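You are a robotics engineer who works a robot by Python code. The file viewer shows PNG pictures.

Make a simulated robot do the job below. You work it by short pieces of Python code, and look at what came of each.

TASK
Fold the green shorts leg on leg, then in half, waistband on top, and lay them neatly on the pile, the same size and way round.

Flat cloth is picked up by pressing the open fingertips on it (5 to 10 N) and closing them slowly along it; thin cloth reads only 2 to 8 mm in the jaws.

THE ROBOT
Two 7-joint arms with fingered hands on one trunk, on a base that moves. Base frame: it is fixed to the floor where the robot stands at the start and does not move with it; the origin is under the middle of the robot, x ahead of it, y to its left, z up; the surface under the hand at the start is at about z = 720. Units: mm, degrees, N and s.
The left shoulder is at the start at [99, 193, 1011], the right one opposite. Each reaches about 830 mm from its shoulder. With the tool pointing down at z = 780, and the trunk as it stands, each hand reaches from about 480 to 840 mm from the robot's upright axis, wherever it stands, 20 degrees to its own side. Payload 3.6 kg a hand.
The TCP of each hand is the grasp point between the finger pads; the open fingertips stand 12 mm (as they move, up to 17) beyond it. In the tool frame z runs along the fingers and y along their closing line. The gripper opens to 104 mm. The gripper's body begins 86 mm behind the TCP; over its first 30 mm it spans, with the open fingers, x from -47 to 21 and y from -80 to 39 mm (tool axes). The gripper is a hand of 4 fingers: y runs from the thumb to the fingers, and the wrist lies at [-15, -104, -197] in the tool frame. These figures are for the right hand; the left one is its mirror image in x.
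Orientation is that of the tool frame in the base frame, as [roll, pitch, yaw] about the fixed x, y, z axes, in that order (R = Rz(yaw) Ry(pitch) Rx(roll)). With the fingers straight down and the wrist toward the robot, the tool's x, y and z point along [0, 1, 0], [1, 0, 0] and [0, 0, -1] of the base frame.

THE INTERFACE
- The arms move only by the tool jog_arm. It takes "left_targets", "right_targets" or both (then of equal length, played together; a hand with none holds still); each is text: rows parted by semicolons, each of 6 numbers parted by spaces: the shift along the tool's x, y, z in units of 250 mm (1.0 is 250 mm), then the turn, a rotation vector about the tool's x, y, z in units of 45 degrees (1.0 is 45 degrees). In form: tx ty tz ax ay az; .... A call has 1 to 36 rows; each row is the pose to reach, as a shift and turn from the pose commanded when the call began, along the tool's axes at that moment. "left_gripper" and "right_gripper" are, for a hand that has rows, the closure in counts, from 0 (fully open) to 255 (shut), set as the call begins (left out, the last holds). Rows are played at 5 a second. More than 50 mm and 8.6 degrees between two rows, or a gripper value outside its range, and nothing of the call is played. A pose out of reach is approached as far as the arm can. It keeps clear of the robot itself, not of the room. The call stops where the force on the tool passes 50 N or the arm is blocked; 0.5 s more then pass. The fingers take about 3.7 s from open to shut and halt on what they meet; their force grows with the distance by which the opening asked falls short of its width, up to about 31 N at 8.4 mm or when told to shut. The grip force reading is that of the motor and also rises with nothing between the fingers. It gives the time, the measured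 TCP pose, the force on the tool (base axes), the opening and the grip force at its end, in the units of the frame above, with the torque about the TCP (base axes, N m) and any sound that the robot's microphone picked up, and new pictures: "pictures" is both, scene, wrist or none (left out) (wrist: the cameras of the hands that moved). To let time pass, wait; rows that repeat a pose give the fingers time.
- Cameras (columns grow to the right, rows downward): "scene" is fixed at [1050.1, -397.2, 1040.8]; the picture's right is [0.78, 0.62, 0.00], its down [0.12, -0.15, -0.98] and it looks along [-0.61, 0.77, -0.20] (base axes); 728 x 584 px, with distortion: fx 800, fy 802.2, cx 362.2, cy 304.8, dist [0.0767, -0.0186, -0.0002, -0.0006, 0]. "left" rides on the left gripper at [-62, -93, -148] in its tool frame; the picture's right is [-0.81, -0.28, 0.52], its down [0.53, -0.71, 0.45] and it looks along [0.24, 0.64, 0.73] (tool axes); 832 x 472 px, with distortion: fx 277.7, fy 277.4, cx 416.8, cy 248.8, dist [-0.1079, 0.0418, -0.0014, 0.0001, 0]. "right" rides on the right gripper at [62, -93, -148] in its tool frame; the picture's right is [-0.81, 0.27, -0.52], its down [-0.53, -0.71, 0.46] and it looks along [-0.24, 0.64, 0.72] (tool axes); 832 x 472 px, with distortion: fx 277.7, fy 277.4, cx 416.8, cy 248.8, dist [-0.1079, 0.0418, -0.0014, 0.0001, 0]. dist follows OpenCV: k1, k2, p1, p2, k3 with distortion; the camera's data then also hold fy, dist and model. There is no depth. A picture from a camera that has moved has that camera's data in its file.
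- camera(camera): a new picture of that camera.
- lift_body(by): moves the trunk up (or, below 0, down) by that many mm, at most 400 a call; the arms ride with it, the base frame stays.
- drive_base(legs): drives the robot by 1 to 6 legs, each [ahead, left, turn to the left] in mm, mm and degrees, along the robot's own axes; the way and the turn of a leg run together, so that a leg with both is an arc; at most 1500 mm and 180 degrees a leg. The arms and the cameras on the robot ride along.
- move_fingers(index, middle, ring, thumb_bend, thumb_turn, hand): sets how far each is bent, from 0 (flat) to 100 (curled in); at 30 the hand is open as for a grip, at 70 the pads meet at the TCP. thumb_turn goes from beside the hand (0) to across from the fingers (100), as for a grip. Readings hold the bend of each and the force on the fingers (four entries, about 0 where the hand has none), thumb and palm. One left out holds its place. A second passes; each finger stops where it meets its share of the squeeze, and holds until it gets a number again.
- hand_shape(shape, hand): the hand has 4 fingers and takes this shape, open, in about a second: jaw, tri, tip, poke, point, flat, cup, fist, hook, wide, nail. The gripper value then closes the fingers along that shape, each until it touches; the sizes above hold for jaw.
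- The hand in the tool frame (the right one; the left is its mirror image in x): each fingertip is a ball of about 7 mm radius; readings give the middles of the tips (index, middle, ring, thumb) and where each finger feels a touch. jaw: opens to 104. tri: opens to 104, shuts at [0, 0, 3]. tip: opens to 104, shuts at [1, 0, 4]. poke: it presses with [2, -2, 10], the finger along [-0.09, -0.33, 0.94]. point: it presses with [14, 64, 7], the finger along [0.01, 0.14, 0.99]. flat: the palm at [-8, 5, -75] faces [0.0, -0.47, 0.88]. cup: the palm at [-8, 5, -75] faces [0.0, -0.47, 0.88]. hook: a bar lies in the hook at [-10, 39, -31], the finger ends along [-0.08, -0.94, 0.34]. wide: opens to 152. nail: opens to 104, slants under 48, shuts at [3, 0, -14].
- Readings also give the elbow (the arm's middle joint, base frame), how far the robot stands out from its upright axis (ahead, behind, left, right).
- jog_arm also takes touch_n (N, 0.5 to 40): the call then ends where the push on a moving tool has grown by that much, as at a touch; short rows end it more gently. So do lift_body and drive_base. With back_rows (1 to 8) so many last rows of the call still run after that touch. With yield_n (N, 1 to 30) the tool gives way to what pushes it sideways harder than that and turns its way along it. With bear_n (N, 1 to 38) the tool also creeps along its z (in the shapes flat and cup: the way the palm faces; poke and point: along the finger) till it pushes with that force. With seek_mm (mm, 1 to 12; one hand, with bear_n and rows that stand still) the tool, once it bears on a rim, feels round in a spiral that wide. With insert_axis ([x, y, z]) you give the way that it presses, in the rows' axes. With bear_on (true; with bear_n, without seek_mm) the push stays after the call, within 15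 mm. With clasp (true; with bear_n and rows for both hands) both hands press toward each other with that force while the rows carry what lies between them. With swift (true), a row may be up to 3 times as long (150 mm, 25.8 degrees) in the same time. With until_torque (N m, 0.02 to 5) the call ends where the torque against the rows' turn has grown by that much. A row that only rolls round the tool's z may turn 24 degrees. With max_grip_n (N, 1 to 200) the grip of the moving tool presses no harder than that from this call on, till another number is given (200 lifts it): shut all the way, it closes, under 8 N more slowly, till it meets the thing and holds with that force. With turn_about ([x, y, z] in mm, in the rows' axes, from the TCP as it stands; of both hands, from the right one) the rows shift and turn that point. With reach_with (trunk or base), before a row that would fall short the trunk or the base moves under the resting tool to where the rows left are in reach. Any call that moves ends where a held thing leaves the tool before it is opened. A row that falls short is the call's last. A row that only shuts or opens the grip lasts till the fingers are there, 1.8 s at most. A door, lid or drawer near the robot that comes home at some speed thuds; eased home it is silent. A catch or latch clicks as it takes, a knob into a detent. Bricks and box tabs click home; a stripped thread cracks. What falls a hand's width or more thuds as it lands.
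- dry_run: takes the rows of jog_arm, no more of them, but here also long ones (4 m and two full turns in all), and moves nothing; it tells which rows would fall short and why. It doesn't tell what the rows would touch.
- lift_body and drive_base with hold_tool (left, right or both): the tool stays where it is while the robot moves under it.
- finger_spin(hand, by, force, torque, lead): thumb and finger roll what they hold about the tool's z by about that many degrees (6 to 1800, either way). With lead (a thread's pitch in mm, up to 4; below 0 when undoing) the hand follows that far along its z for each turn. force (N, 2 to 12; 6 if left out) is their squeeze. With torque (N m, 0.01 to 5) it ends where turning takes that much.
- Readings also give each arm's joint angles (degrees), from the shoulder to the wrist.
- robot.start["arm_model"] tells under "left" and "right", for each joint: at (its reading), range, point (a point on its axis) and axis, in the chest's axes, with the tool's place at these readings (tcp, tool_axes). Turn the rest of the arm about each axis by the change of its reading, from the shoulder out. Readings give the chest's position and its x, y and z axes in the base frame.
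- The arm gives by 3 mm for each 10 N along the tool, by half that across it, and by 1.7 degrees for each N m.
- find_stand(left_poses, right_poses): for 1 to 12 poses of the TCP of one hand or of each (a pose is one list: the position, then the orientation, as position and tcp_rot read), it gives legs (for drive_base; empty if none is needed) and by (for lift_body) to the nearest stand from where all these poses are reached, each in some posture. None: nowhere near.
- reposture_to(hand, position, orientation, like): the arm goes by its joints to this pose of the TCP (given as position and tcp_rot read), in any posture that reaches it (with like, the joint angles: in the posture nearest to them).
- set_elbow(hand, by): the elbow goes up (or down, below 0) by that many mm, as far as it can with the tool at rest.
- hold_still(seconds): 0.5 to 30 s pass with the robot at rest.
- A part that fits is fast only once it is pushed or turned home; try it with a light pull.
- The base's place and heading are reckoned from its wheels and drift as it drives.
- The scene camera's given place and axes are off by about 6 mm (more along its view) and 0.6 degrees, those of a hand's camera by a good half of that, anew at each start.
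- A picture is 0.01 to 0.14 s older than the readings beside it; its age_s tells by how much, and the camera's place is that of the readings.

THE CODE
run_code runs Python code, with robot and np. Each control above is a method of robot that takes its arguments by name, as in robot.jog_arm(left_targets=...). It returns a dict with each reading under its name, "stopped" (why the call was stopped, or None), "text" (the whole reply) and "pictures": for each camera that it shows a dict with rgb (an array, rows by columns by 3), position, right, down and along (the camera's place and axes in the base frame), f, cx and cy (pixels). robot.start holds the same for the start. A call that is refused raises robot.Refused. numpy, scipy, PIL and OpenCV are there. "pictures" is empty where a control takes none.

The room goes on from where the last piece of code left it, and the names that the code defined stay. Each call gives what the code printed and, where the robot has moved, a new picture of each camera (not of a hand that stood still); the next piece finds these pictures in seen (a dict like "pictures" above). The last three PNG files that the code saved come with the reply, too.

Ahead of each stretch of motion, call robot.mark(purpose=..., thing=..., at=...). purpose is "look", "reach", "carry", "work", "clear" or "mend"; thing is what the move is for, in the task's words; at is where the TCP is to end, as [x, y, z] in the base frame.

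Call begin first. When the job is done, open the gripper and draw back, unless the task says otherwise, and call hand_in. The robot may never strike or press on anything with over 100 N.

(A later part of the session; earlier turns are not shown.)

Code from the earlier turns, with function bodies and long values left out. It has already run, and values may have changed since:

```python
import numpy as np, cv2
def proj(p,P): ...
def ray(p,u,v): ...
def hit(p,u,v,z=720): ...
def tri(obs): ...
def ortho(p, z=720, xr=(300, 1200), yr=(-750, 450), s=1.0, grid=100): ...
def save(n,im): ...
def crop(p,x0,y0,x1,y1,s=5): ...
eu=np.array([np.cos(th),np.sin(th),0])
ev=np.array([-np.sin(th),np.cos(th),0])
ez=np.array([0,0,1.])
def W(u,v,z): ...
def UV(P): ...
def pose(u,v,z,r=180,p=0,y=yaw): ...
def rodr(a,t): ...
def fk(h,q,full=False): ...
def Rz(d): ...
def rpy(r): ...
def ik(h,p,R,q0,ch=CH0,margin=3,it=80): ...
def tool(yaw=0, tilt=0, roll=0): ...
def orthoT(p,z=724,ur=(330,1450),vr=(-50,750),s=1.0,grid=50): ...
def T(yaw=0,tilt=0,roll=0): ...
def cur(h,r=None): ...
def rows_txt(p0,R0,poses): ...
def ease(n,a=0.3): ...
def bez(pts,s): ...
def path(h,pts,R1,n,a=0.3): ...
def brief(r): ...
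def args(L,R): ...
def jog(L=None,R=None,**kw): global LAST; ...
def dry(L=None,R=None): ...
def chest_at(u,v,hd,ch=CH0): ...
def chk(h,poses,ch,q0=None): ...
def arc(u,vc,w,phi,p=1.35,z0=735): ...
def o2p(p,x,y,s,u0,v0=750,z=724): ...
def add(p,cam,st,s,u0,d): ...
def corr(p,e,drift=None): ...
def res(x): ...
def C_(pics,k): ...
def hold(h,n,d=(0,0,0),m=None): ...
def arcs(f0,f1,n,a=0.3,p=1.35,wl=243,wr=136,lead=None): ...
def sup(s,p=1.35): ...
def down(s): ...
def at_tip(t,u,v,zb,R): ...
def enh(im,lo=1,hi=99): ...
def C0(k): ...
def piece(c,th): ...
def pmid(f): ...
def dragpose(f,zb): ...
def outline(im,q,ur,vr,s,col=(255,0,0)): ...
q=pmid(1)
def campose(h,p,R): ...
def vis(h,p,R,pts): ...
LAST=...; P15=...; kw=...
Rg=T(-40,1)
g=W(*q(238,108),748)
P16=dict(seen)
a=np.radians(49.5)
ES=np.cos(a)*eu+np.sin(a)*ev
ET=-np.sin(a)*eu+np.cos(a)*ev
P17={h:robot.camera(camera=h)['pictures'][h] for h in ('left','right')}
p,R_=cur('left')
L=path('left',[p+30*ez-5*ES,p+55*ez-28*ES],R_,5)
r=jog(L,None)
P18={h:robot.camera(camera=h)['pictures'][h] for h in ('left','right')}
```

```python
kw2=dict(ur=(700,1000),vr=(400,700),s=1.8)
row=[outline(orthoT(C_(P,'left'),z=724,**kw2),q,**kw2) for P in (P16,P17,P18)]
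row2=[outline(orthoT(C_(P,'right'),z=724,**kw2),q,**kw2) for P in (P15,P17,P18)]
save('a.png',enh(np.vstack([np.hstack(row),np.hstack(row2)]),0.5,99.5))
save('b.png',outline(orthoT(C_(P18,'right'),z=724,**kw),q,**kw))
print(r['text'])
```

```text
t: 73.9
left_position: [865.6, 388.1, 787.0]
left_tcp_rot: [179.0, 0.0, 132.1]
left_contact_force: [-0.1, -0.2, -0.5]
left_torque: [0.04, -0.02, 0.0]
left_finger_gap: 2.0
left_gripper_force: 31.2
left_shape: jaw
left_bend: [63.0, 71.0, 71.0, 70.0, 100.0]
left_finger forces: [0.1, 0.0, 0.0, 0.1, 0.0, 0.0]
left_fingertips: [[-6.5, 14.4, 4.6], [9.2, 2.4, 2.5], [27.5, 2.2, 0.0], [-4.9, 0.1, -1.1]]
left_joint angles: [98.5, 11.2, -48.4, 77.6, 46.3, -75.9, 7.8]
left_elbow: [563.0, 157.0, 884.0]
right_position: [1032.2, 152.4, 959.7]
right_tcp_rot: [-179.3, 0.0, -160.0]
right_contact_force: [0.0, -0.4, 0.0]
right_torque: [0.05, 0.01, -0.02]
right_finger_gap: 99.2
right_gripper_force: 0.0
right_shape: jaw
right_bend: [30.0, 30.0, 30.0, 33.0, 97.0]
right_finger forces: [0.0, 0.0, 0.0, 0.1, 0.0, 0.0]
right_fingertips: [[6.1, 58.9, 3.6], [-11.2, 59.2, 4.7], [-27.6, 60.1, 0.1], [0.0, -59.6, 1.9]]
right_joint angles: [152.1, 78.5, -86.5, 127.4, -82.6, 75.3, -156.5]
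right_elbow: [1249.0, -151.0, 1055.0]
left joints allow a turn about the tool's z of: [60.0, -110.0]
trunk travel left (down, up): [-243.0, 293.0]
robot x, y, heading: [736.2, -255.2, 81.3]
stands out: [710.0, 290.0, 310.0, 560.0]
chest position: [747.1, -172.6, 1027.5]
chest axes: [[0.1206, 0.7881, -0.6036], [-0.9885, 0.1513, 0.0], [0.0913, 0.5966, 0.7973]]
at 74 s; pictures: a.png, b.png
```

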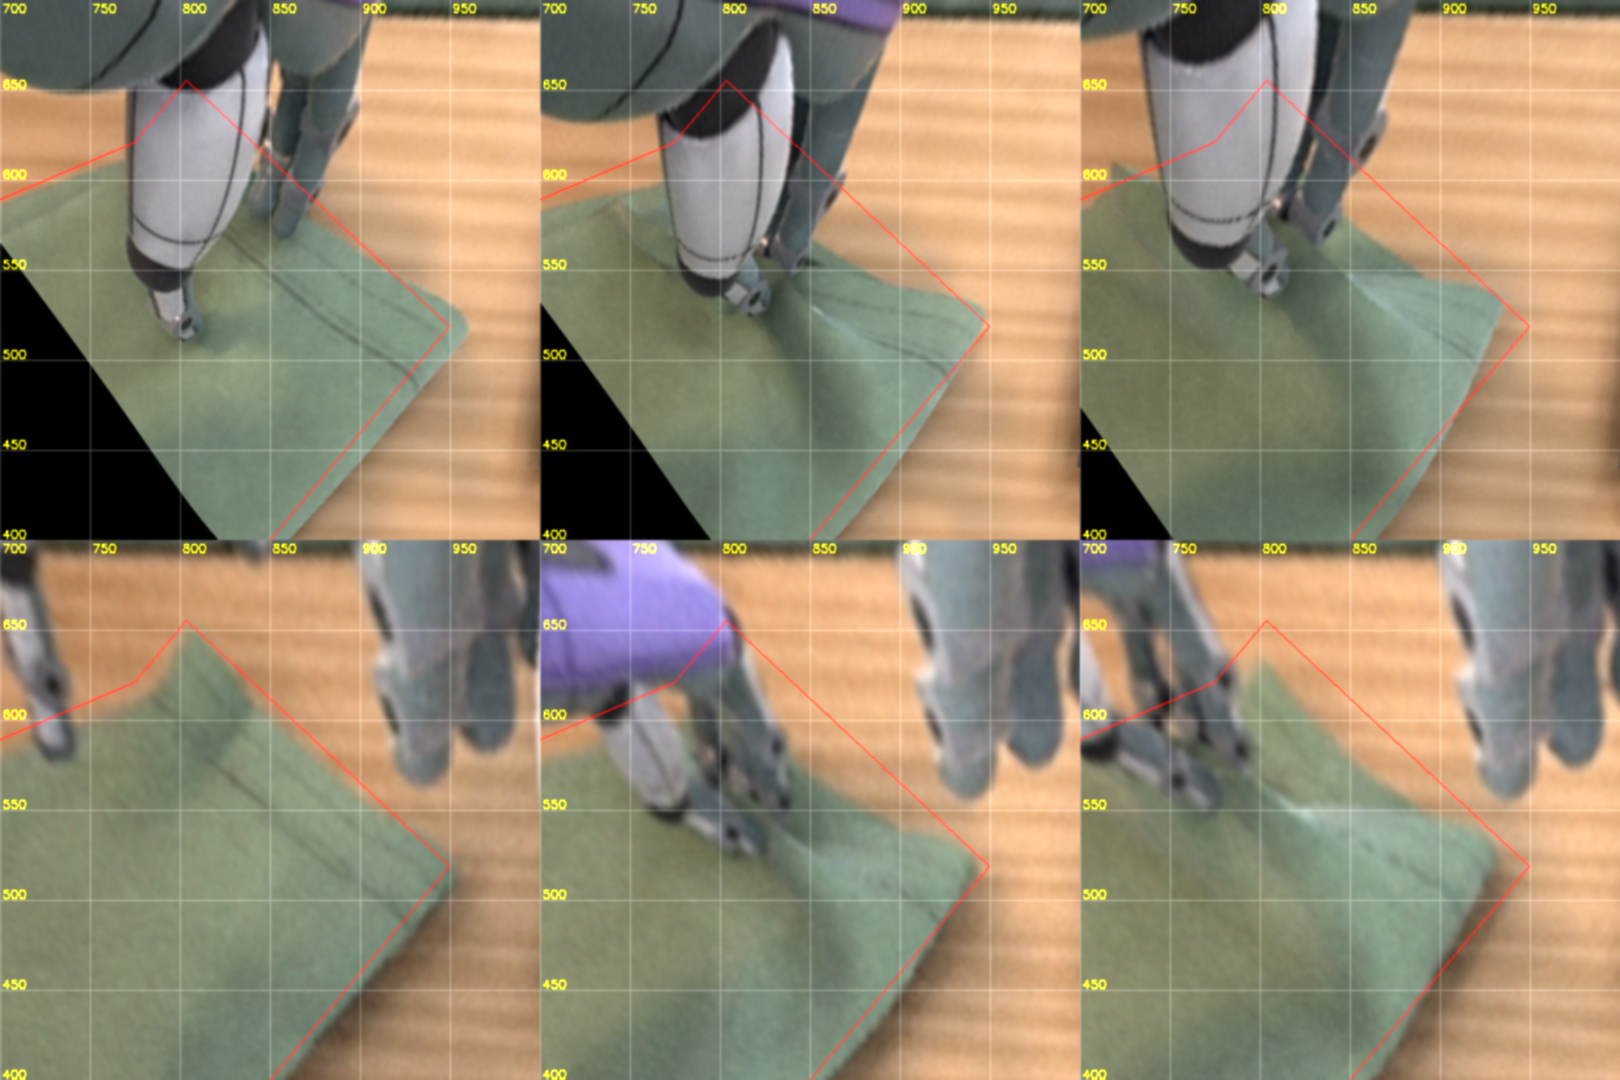

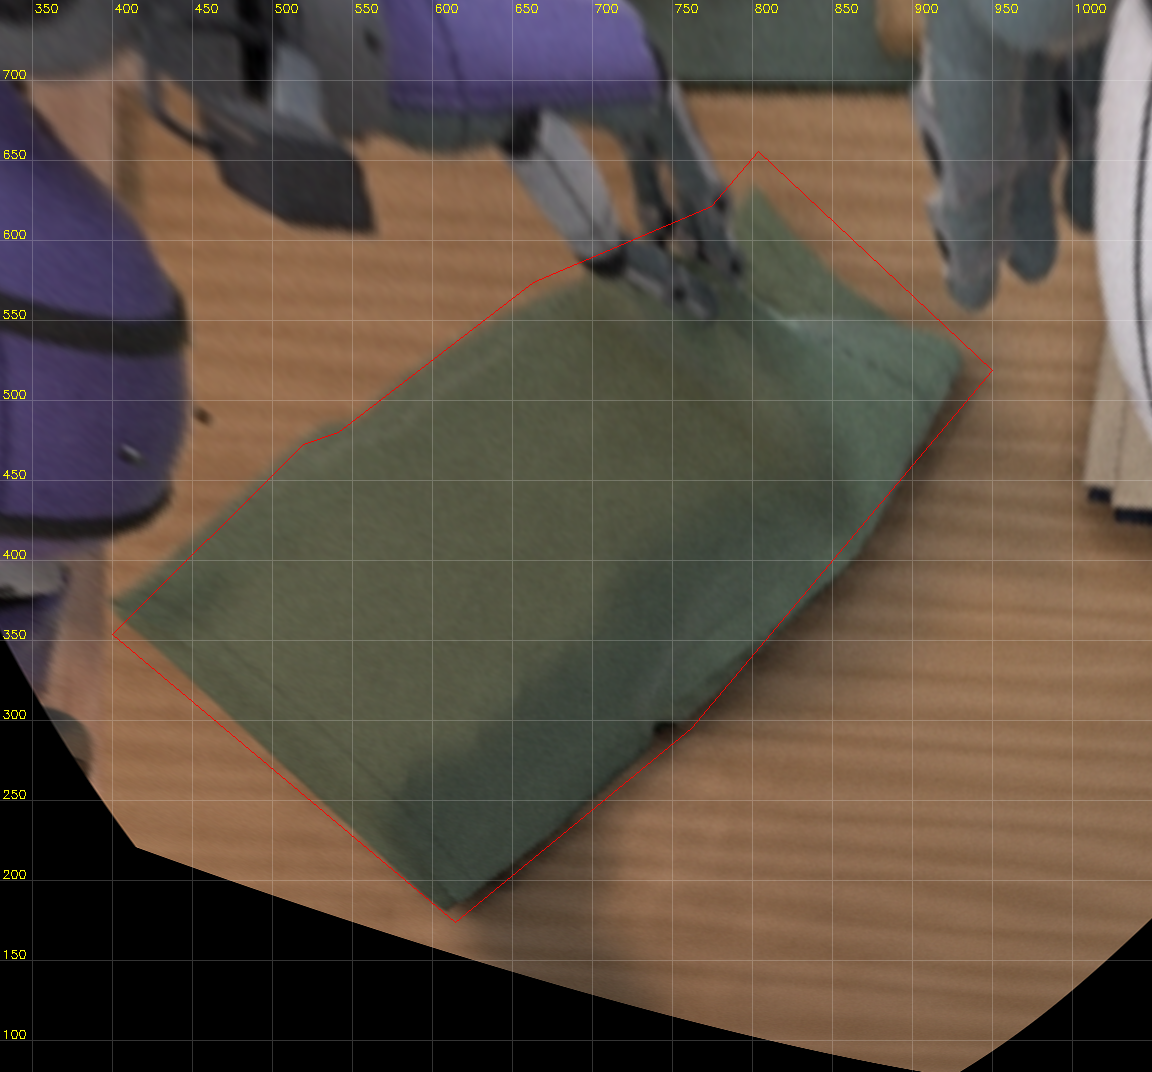

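```python
def Q(s,t,z): return W(*q(s,t),z)
def ST(P):
    d=UV(P)[:2]-q(0,0);return np.array([d@(q(1,0)-q(0,0)),d@(q(0,1)-q(0,0)),P[2]]).round(1)
print(ST(cur('left')[0]))
L=[(Q(196,109,783),T(-40,5)),(Q(210,109,777),T(-40,11)),(Q(222,109,770),T(-40,17)),(Q(225,109,762),T(-40,20)),(Q(219,109,755),T(-40,17)),(Q(213,109,749),T(-40,12)),(Q(210,109,745),T(-40,6)),(Q(209,109,742),T(-40,2))]
robot.mark(purpose='mend',thing='green shorts, waistband: only one layer was caught',at=[float(x) for x in Q(253,109,736)])
r=jog(L,None)
r=jog(hold('left',3,-10*ez),None,touch_n=2.5)
print(ST(cur('left')[0]))
r=jog(hold('left',17,44*ES,15),None,bear_n=3,left_gripper=42)
p,R_=cur('left');print([ST(p+R_@np.array(t)) for t in LAST['left_fingertips']])
P19={h:robot.camera(camera=h)['pictures'][h] for h in ('left','right')}
save('a.png',crop(P19['right'],200,40,500,300,4));save('b.png',crop(P19['left'],280,130,640,420,4))
save('c.png',np.hstack([outline(orthoT(C_(P19,h),z=724,**kw2),q,**kw2) for h in ('left','right')]))
```

```text
[189.2 109.6 787. ]
t 76.1 stopped None {"left joints allow a turn about the tool's z of": [50.0, -100.0]}
left uvz [813.6 524.1 742.5] rot [178.2, 0.0, 131.2] F [0.4, -0.3, 0.7] gap 0.0 grip 31.4 ff [0.0, 0.0, 0.0, 0.1, 0.1, 0.0]
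   q [96.0, 8.1, -49.5, 70.0, 44.6, -68.4, 3.6] elbow [551. 232. 870.] tips [[-5.5, 15.0, 5.7], [12.6, -0.4, 1.2], [28.3, 0.4, -0.1], [-5.4, 1.0, -1.0]]
right uvz [998.9 301.6 959.6] rot [-179.3, 0.0, -160.0] F [0.0, -0.1, 0.1] gap 99.2 grip 0.1 ff [0.0, 0.0, 0.0, 0.1, 0.1, 0.1]
   q [152.1, 78.5, -86.5, 127.4, -82.6, 75.3, -156.5] elbow [1258.   33. 1055.] tips [[6.1, 58.9, 3.6], [-11.2, 59.2, 4.7], [-27.6, 60.1, 0.1], [0.0, -59.6, 1.9]]
base uv [ 765.6 -144.9] 81.3 chest [ 764.3  -61.7 1027.5] out [720.0, 290.0, 290.0, 560.0]
t 77.4 stopped stopped in row 3 (left hand): the force on the tool changed by as much as was asked; the commanded pose now lies on the row's line, as far along as the tool got {"left joints allow a turn about the tool's z of": [50.0, -100.0], 'stopped in row 3 (left hand)': "the force on the tool changed by as much as was asked; the commanded pose now lies on the row's line, as far along as the tool got"}
left uvz [813.6 524.7 738.9] rot [178.1, -0.1, 131.2] F [0.3, -0.3, 1.7] gap 0.0 grip 31.2 ff [0.1, 0.0, 0.0, 0.0, 0.1, 0.0]
   q [95.6, 8.1, -49.5, 69.7, 44.4, -67.9, 3.4] elbow [551. 231. 869.] tips [[-5.5, 15.0, 5.7], [12.6, -0.4, 1.2], [28.3, 0.4, -0.1], [-5.4, 1.0, -1.0]]
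right uvz [998.9 301.4 959.7] rot [-179.3, 0.0, -160.0] F [0.0, -0.4, 0.0] gap 99.2 grip 0.1 ff [0.1, 0.0, 0.1, 0.0, 0.0, 0.1]
   q [152.1, 78.5, -86.5, 127.4, -82.6, 75.3, -156.5] elbow [1258.   33. 1055.] tips [[6.1, 58.9, 3.6], [-11.2, 59.2, 4.7], [-27.6, 60.1, 0.1], [0.0, -59.6, 1.9]]
base uv [ 765.5 -144.9] 81.3 chest [ 764.3  -61.9 1027.5] out [720.0, 290.0, 290.0, 560.0]
[209.1 108.1 738.9]
t 81.3 stopped None {'left_mean force': [-1.19, -0.83, 2.15], 'right_mean force': [0.07, -0.35, 0.09], "left joints allow a turn about the tool's z of": [20.0, -70.0]}
left uvz [841.4 558.1 735.9] rot [178.3, -0.1, 131.2] F [-1.1, -0.3, 2.2] gap 85.4 grip 0.0 ff [0.0, 0.1, 0.1, 0.0, 0.0, 0.0]
   q [101.4, -0.8, -49.2, 50.8, 45.5, -62.0, -3.1] elbow [600. 244. 897.] tips [[-6.0, 50.3, 4.0], [10.8, 51.4, 3.3], [27.7, 51.3, 0.2], [-0.1, -50.4, 2.2]]
right uvz [998.7 301.3 959.7] rot [-179.3, 0.0, -160.0] F [0.2, -0.4, 0.0] gap 99.2 grip 0.0 ff [0.1, 0.0, 0.0, 0.0, 0.1, 0.0]
   q [152.1, 78.5, -86.5, 127.4, -82.6, 75.3, -156.5] elbow [1258.   33. 1055.] tips [[6.1, 58.9, 3.6], [-11.2, 59.2, 4.7], [-27.6, 60.1, 0.1], [0.0, -59.6, 1.9]]
base uv [ 765.6 -144.9] 81.3 chest [ 764.2  -61.8 1027.5] out [780.0, 290.0, 260.0, 560.0]
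[array([302.9, 101.9, 733.4]), array([304.1, 118.7, 734.1]), array([304.1, 135.6, 737.3]), array([202.3, 108.6, 732.2])]
at 81 s; pictures: scene, left, a.png, b.png, c.png
```

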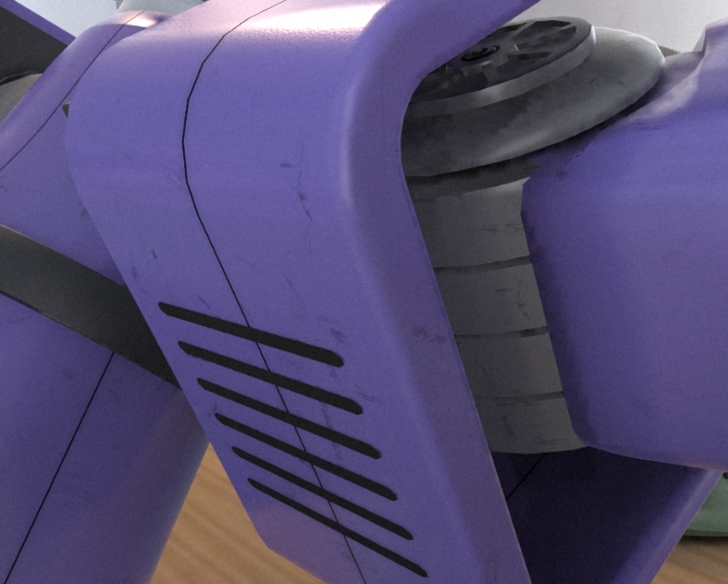

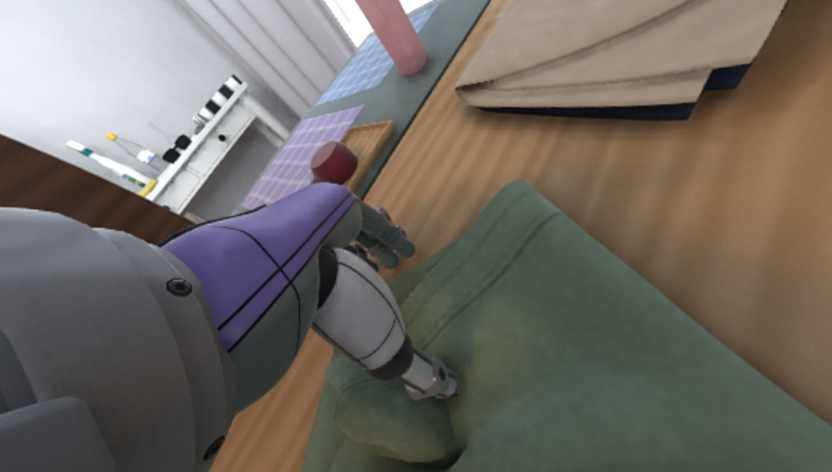

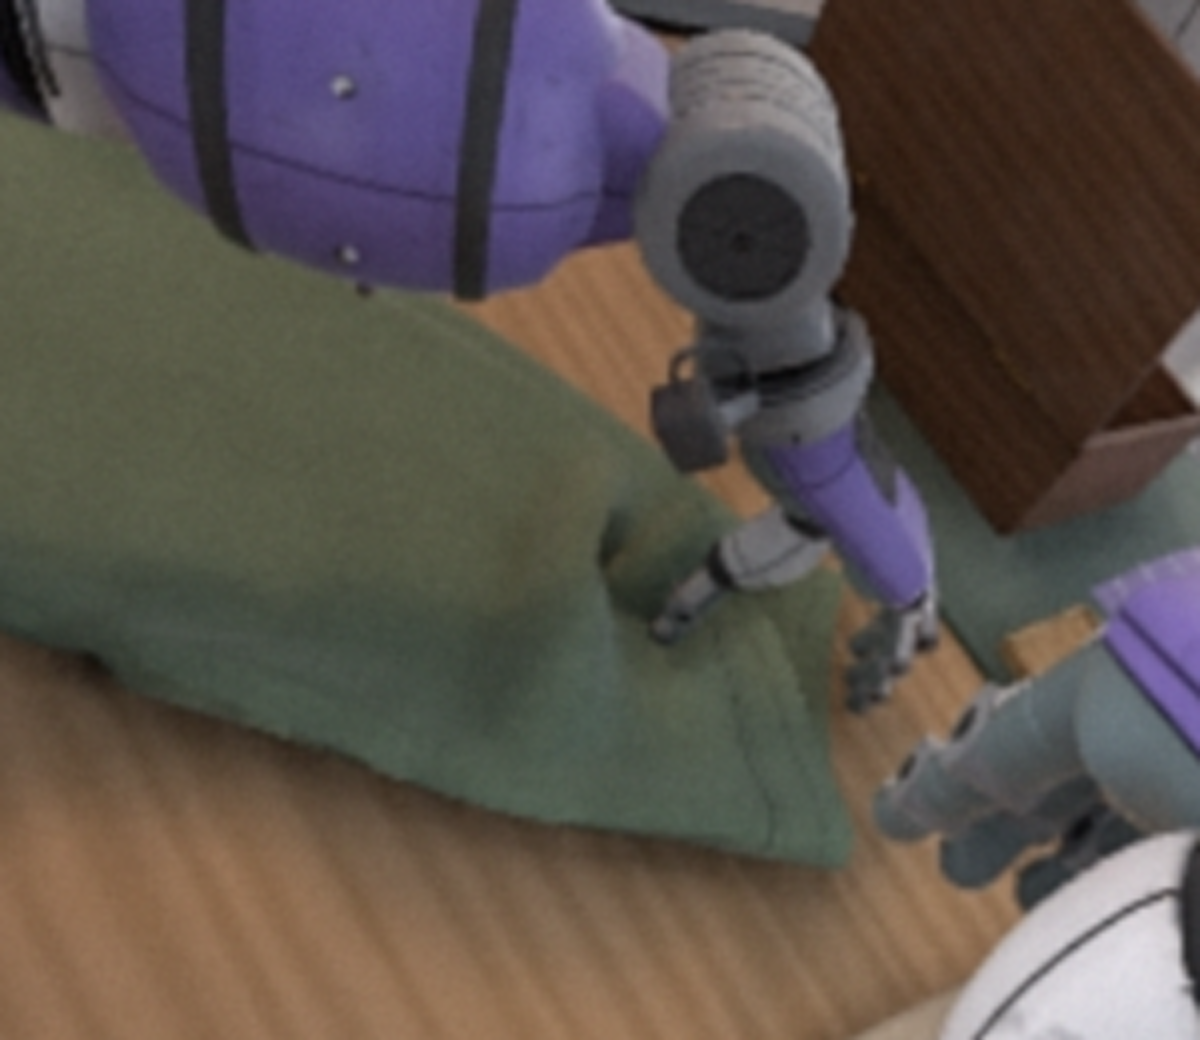

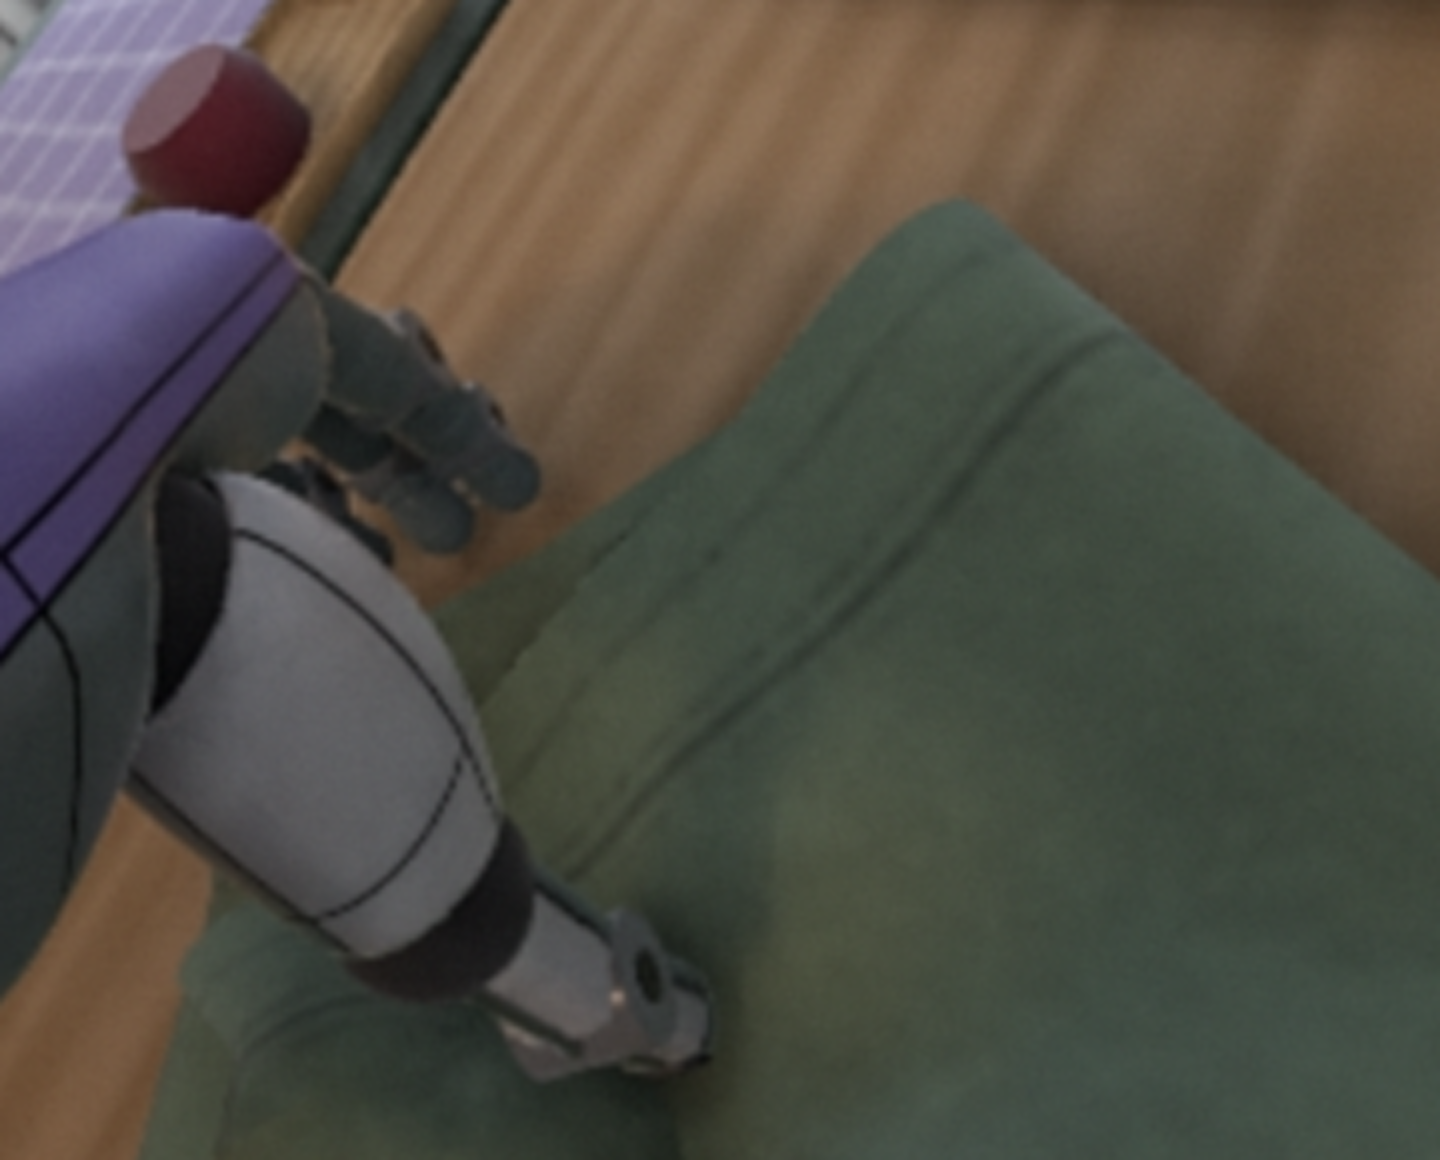

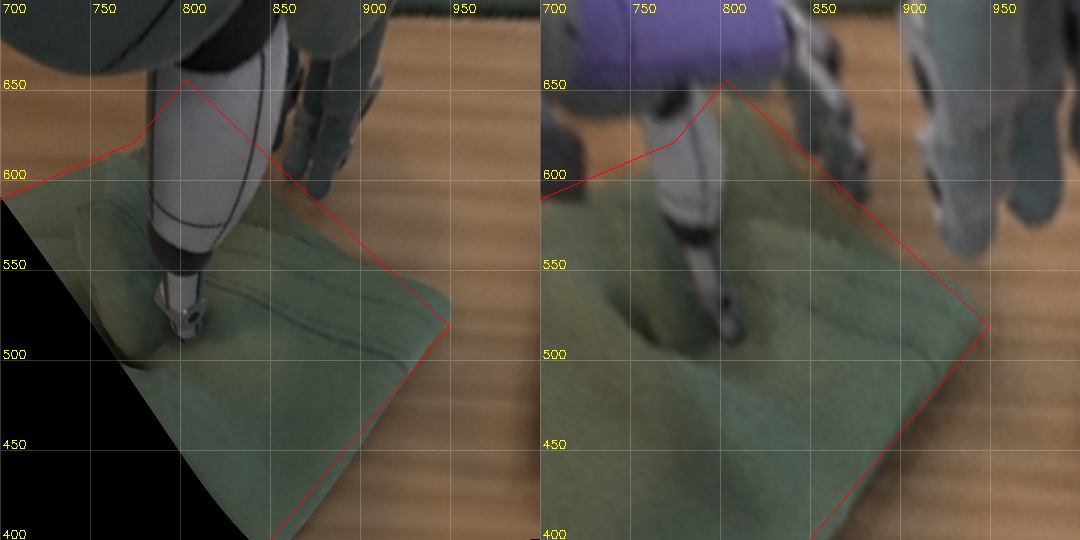

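```python
p,R_=cur('left')
dd=24*ES+10*ET
L=[(p+dd*s+0.3*ez,R_) for s in ease(6)]
d=dry(L,None)
if 'every row' in d['text']:
    robot.mark(purpose='mend',thing='green shorts, smooth the upper layer',at=[float(x) for x in L[-1][0]])
    r=jog(L,None)
    def look2(tag=None):
        P={h:robot.camera(camera=h)['pictures'][h] for h in ('left','right')}
        save('a.png',crop(P['right'],30,10,500,300,3));save('b.png',crop(P['left'],280,130,700,472,3))
        save('c.png',enh(np.hstack([outline(orthoT(C_(P,h),z=724,**kw2),q,**kw2) for h in ('left','right')]),0.5,99.5));return P
    kw2=dict(ur=(650,1000),vr=(380,700),s=2.2)
    P20=look2()
```

```text
every row is in reach
left fingertips at the last pose, as now bent (base frame): [[968.0, 482.0, 733.0], [957.0, 495.0, 733.0], [945.0, 508.0, 737.0], [888.0, 420.0, 730.0]]
t 82.8 stopped None {"left joints allow a turn about the tool's z of": [0.0, -60.0]}
left uvz [849.4 581.8 735.8] rot [178.4, 0.0, 131.3] F [-0.2, -1.9, 2.1] gap 86.3 grip 0.0 ff [0.1, 0.0, 0.0, 0.0, 0.0, 0.1]
   q [109.4, -6.0, -56.8, 32.6, 57.1, -54.0, -9.4] elbow [630. 253. 937.] tips [[-6.0, 50.3, 4.0], [10.8, 51.4, 3.3], [27.7, 51.3, 0.2], [0.4, -50.5, 3.2]]
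right uvz [998.8 301.2 960.1] rot [-179.3, 0.0, -160.0] F [0.0, -0.3, 0.1] gap 99.2 grip 0.1 ff [0.0, 0.0, 0.0, 0.1, 0.1, 0.0]
   q [152.2, 78.5, -86.5, 127.4, -82.6, 75.3, -156.5] elbow [1258.   33. 1056.] tips [[6.1, 58.9, 3.6], [-11.2, 59.2, 4.7], [-27.6, 60.1, 0.1], [0.0, -59.6, 1.9]]
base uv [ 765.6 -144.9] 81.3 chest [ 764.3  -62.  1027.6] out [800.0, 290.0, 260.0, 560.0]
at 83 s; pictures: scene, left, a.png, b.png, c.png
```

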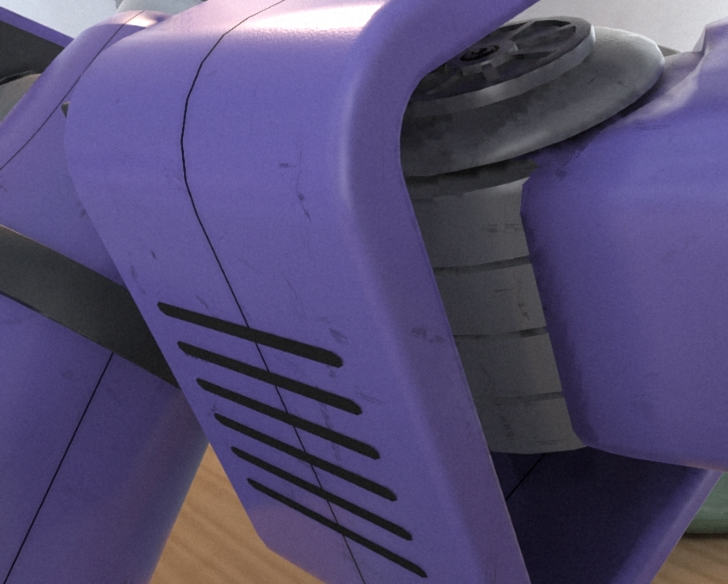

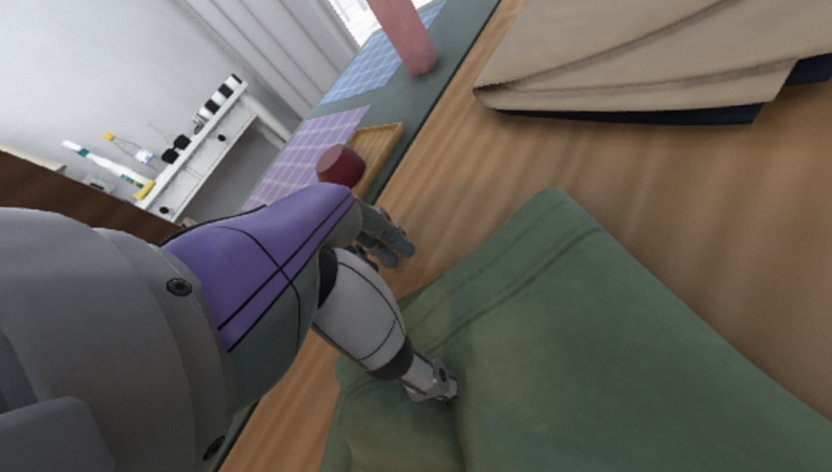

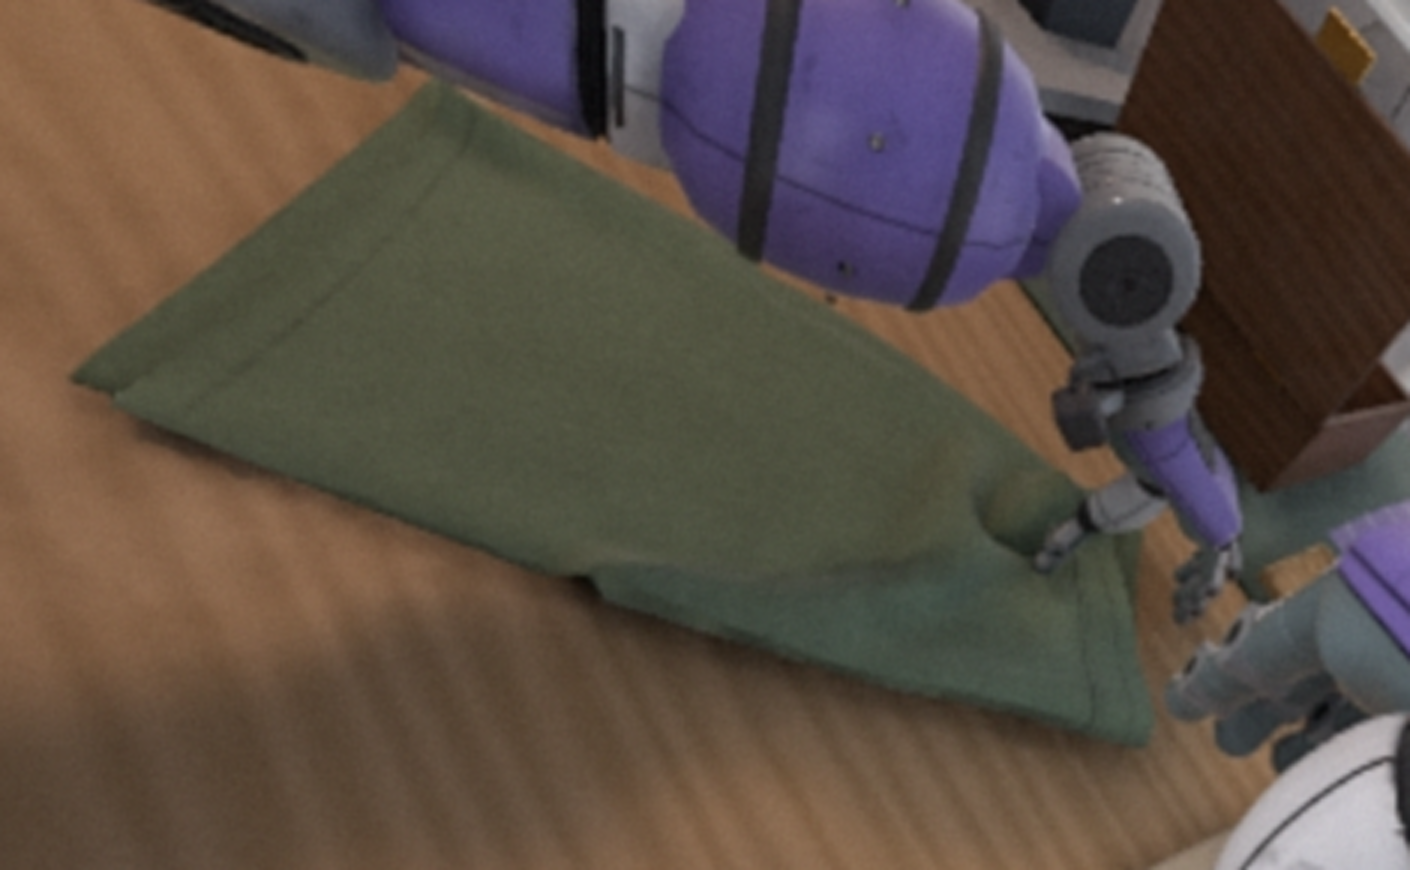

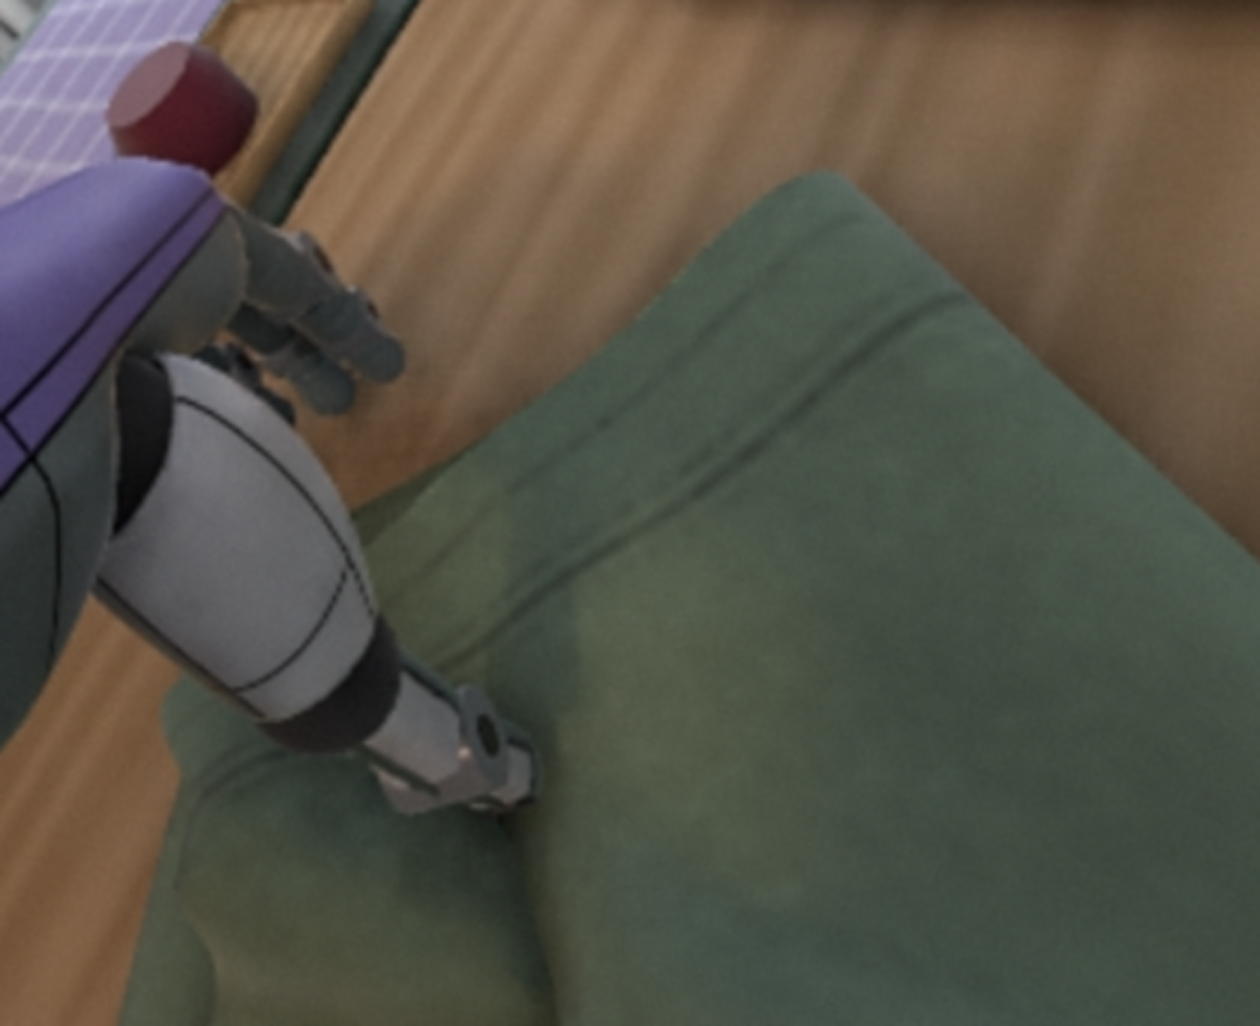

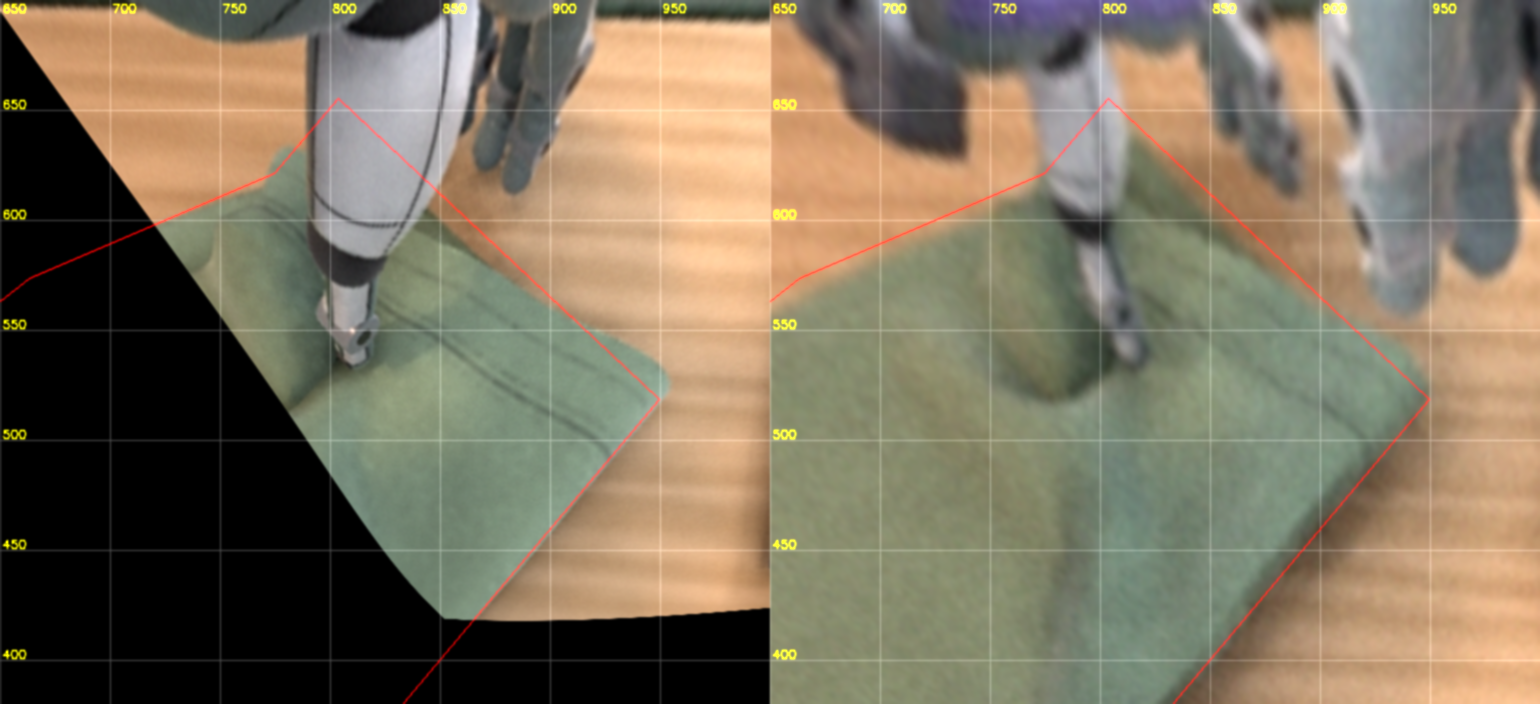

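```python
def orthoS(p,z=724,sr=(-230,340),tr=(-40,350),s=1.4,qq=None,grid=50):
    qq=qq or q
    ss=np.arange(sr[0],sr[1],1/s);ts=np.arange(tr[1],tr[0],-1/s)
    Tt,Ss=np.meshgrid(ts,ss,indexing='ij');o=qq(0,0);e1=qq(1,0)-o;e2=qq(0,1)-o
    uvp=o+Ss[...,None]*e1+Tt[...,None]*e2
    uv=np.nan_to_num(proj(p,uvp[...,:1]*eu+uvp[...,1:]*ev+z*ez),nan=-10).astype(np.float32)
    im=enh(cv2.remap(p['rgb'],uv[...,0],uv[...,1],cv2.INTER_CUBIC),2,98);ov=im.copy()
    for t in range(int(np.ceil(tr[0]/grid))*grid,tr[1],grid):
        r_=int(round((tr[1]-t)*s));cv2.line(ov,(0,r_),(im.shape[1],r_),(255,255,255),1)
        for I in (im,ov):cv2.putText(I,str(t),(2,r_-2),0,0.4,(255,255,0),1)
    for u in range(int(np.ceil(sr[0]/grid))*grid,sr[1],grid):
        c=int(round((u-sr[0])*s));cv2.line(ov,(c,0),(c,im.shape[0]),(255,255,255),1)
        for I in (im,ov):cv2.putText(I,str(u),(c+2,12),0,0.4,(255,255,0),1)
    return cv2.addWeighted(im,0.8,ov,0.2,0)
ims=[orthoS(C_(P,'right')) for P in (P15,P18,P19,P20)]
save('a.png',np.vstack([np.hstack(ims[:2]),np.hstack(ims[2:])]))
```

```text
at 83 s; pictures: a.png
```

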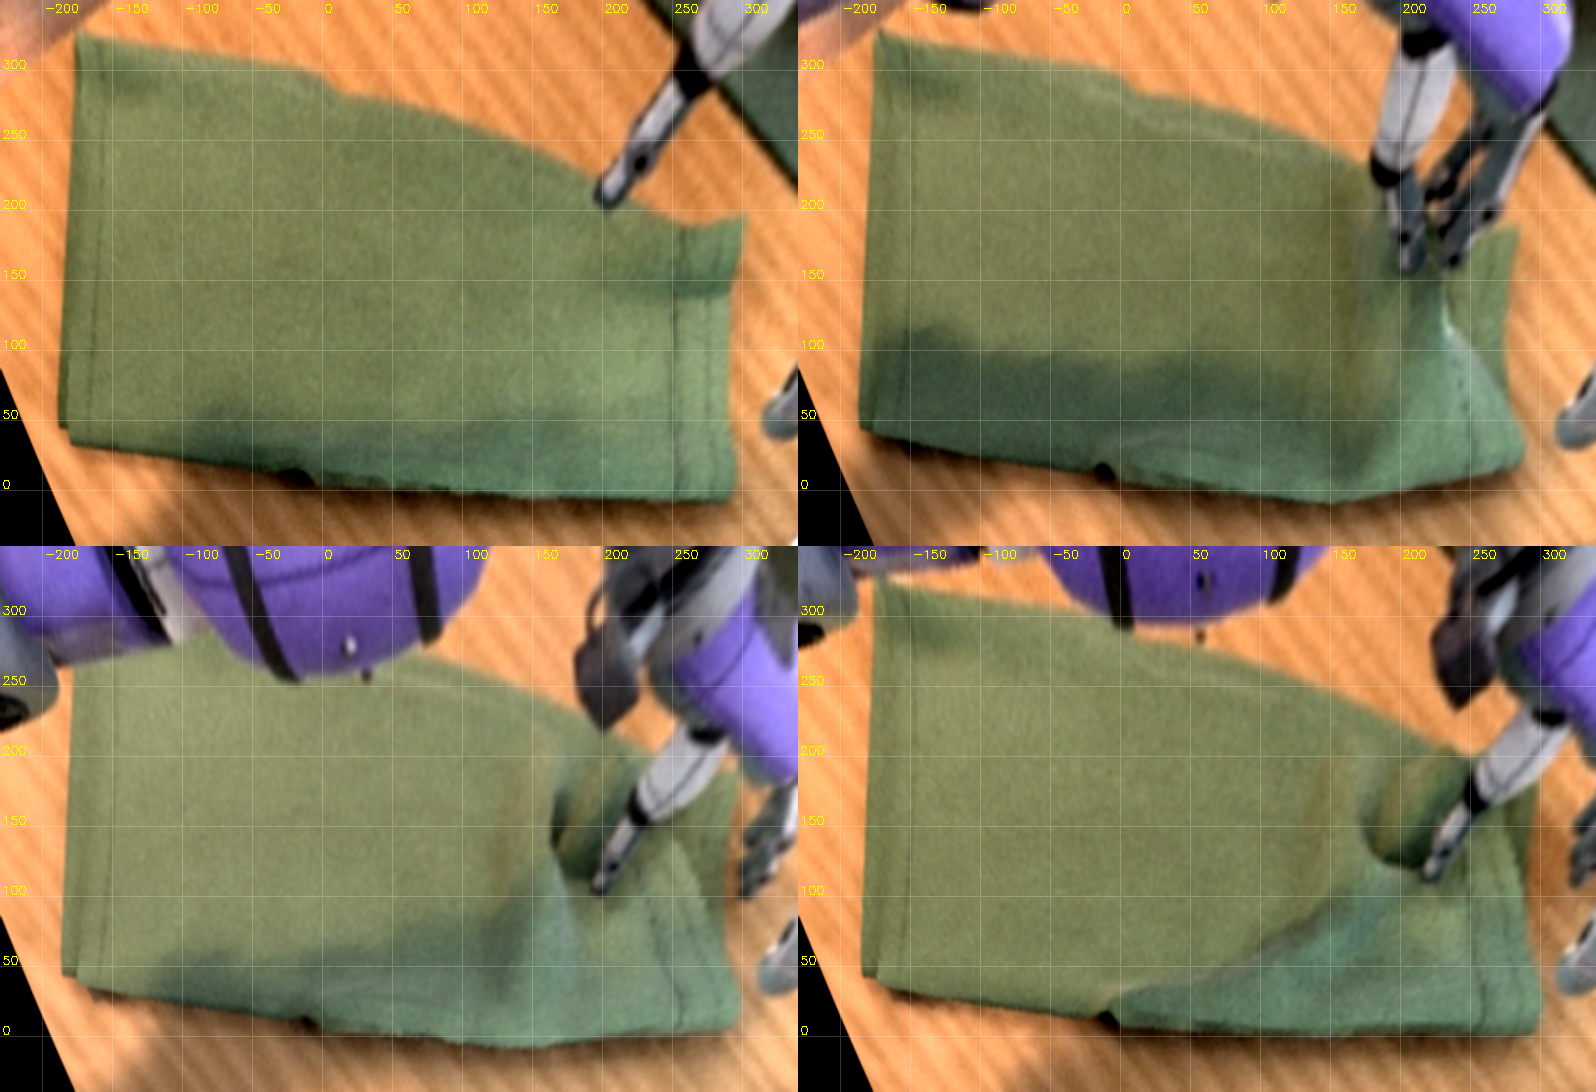

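```python
th_=np.array([0,-50.5,2.5])
def at_th(s,t,zb,R): return (Q(s,t,zb+7)-R@th_,R)
Rt=T(-40,14)
g=at_th(238,163,734,Rt)
p,R_=cur('left')
L=path('left',[p+40*ez,g[0]+40*ez,g[0]],Rt,7)
d=dry(L+[at_th(270,166,725,Rt)],None)
if 'every row' in d['text']:
    robot.mark(purpose='mend',thing='green shorts, smooth the upper layer',at=[float(x) for x in at_th(270,166,725,Rt)[0]])
    r=jog(L,None)
    r=jog(hold('left',3,-13*ez),None,touch_n=2)
    p,R_=cur('left');print([ST(p+R_@np.array(t)) for t in LAST['left_fingertips']])
    r=jog([(p+(31*ES+3*ET)*s,R_) for s in ease(7)],None)
    P21=look2()
    save('c.png',np.vstack([orthoS(C_(P21,h),s=1.8) for h in ('right','left')]))
```

```text
left hand would fall short: row 8 (row 8: the arm is stretched; short by 14.0 mm and 0.0 degrees; the last pose is in reach with the trunk moved by -50.0 mm; with reach_with the robot looks for a place from which the rows are in reach)
left fingertips at the last pose, as now bent (base frame): [[967.0, 546.0, 755.0], [955.0, 559.0, 755.0], [943.0, 571.0, 759.0], [889.0, 485.0, 731.0]]
at 83 s; pictures: scene
```

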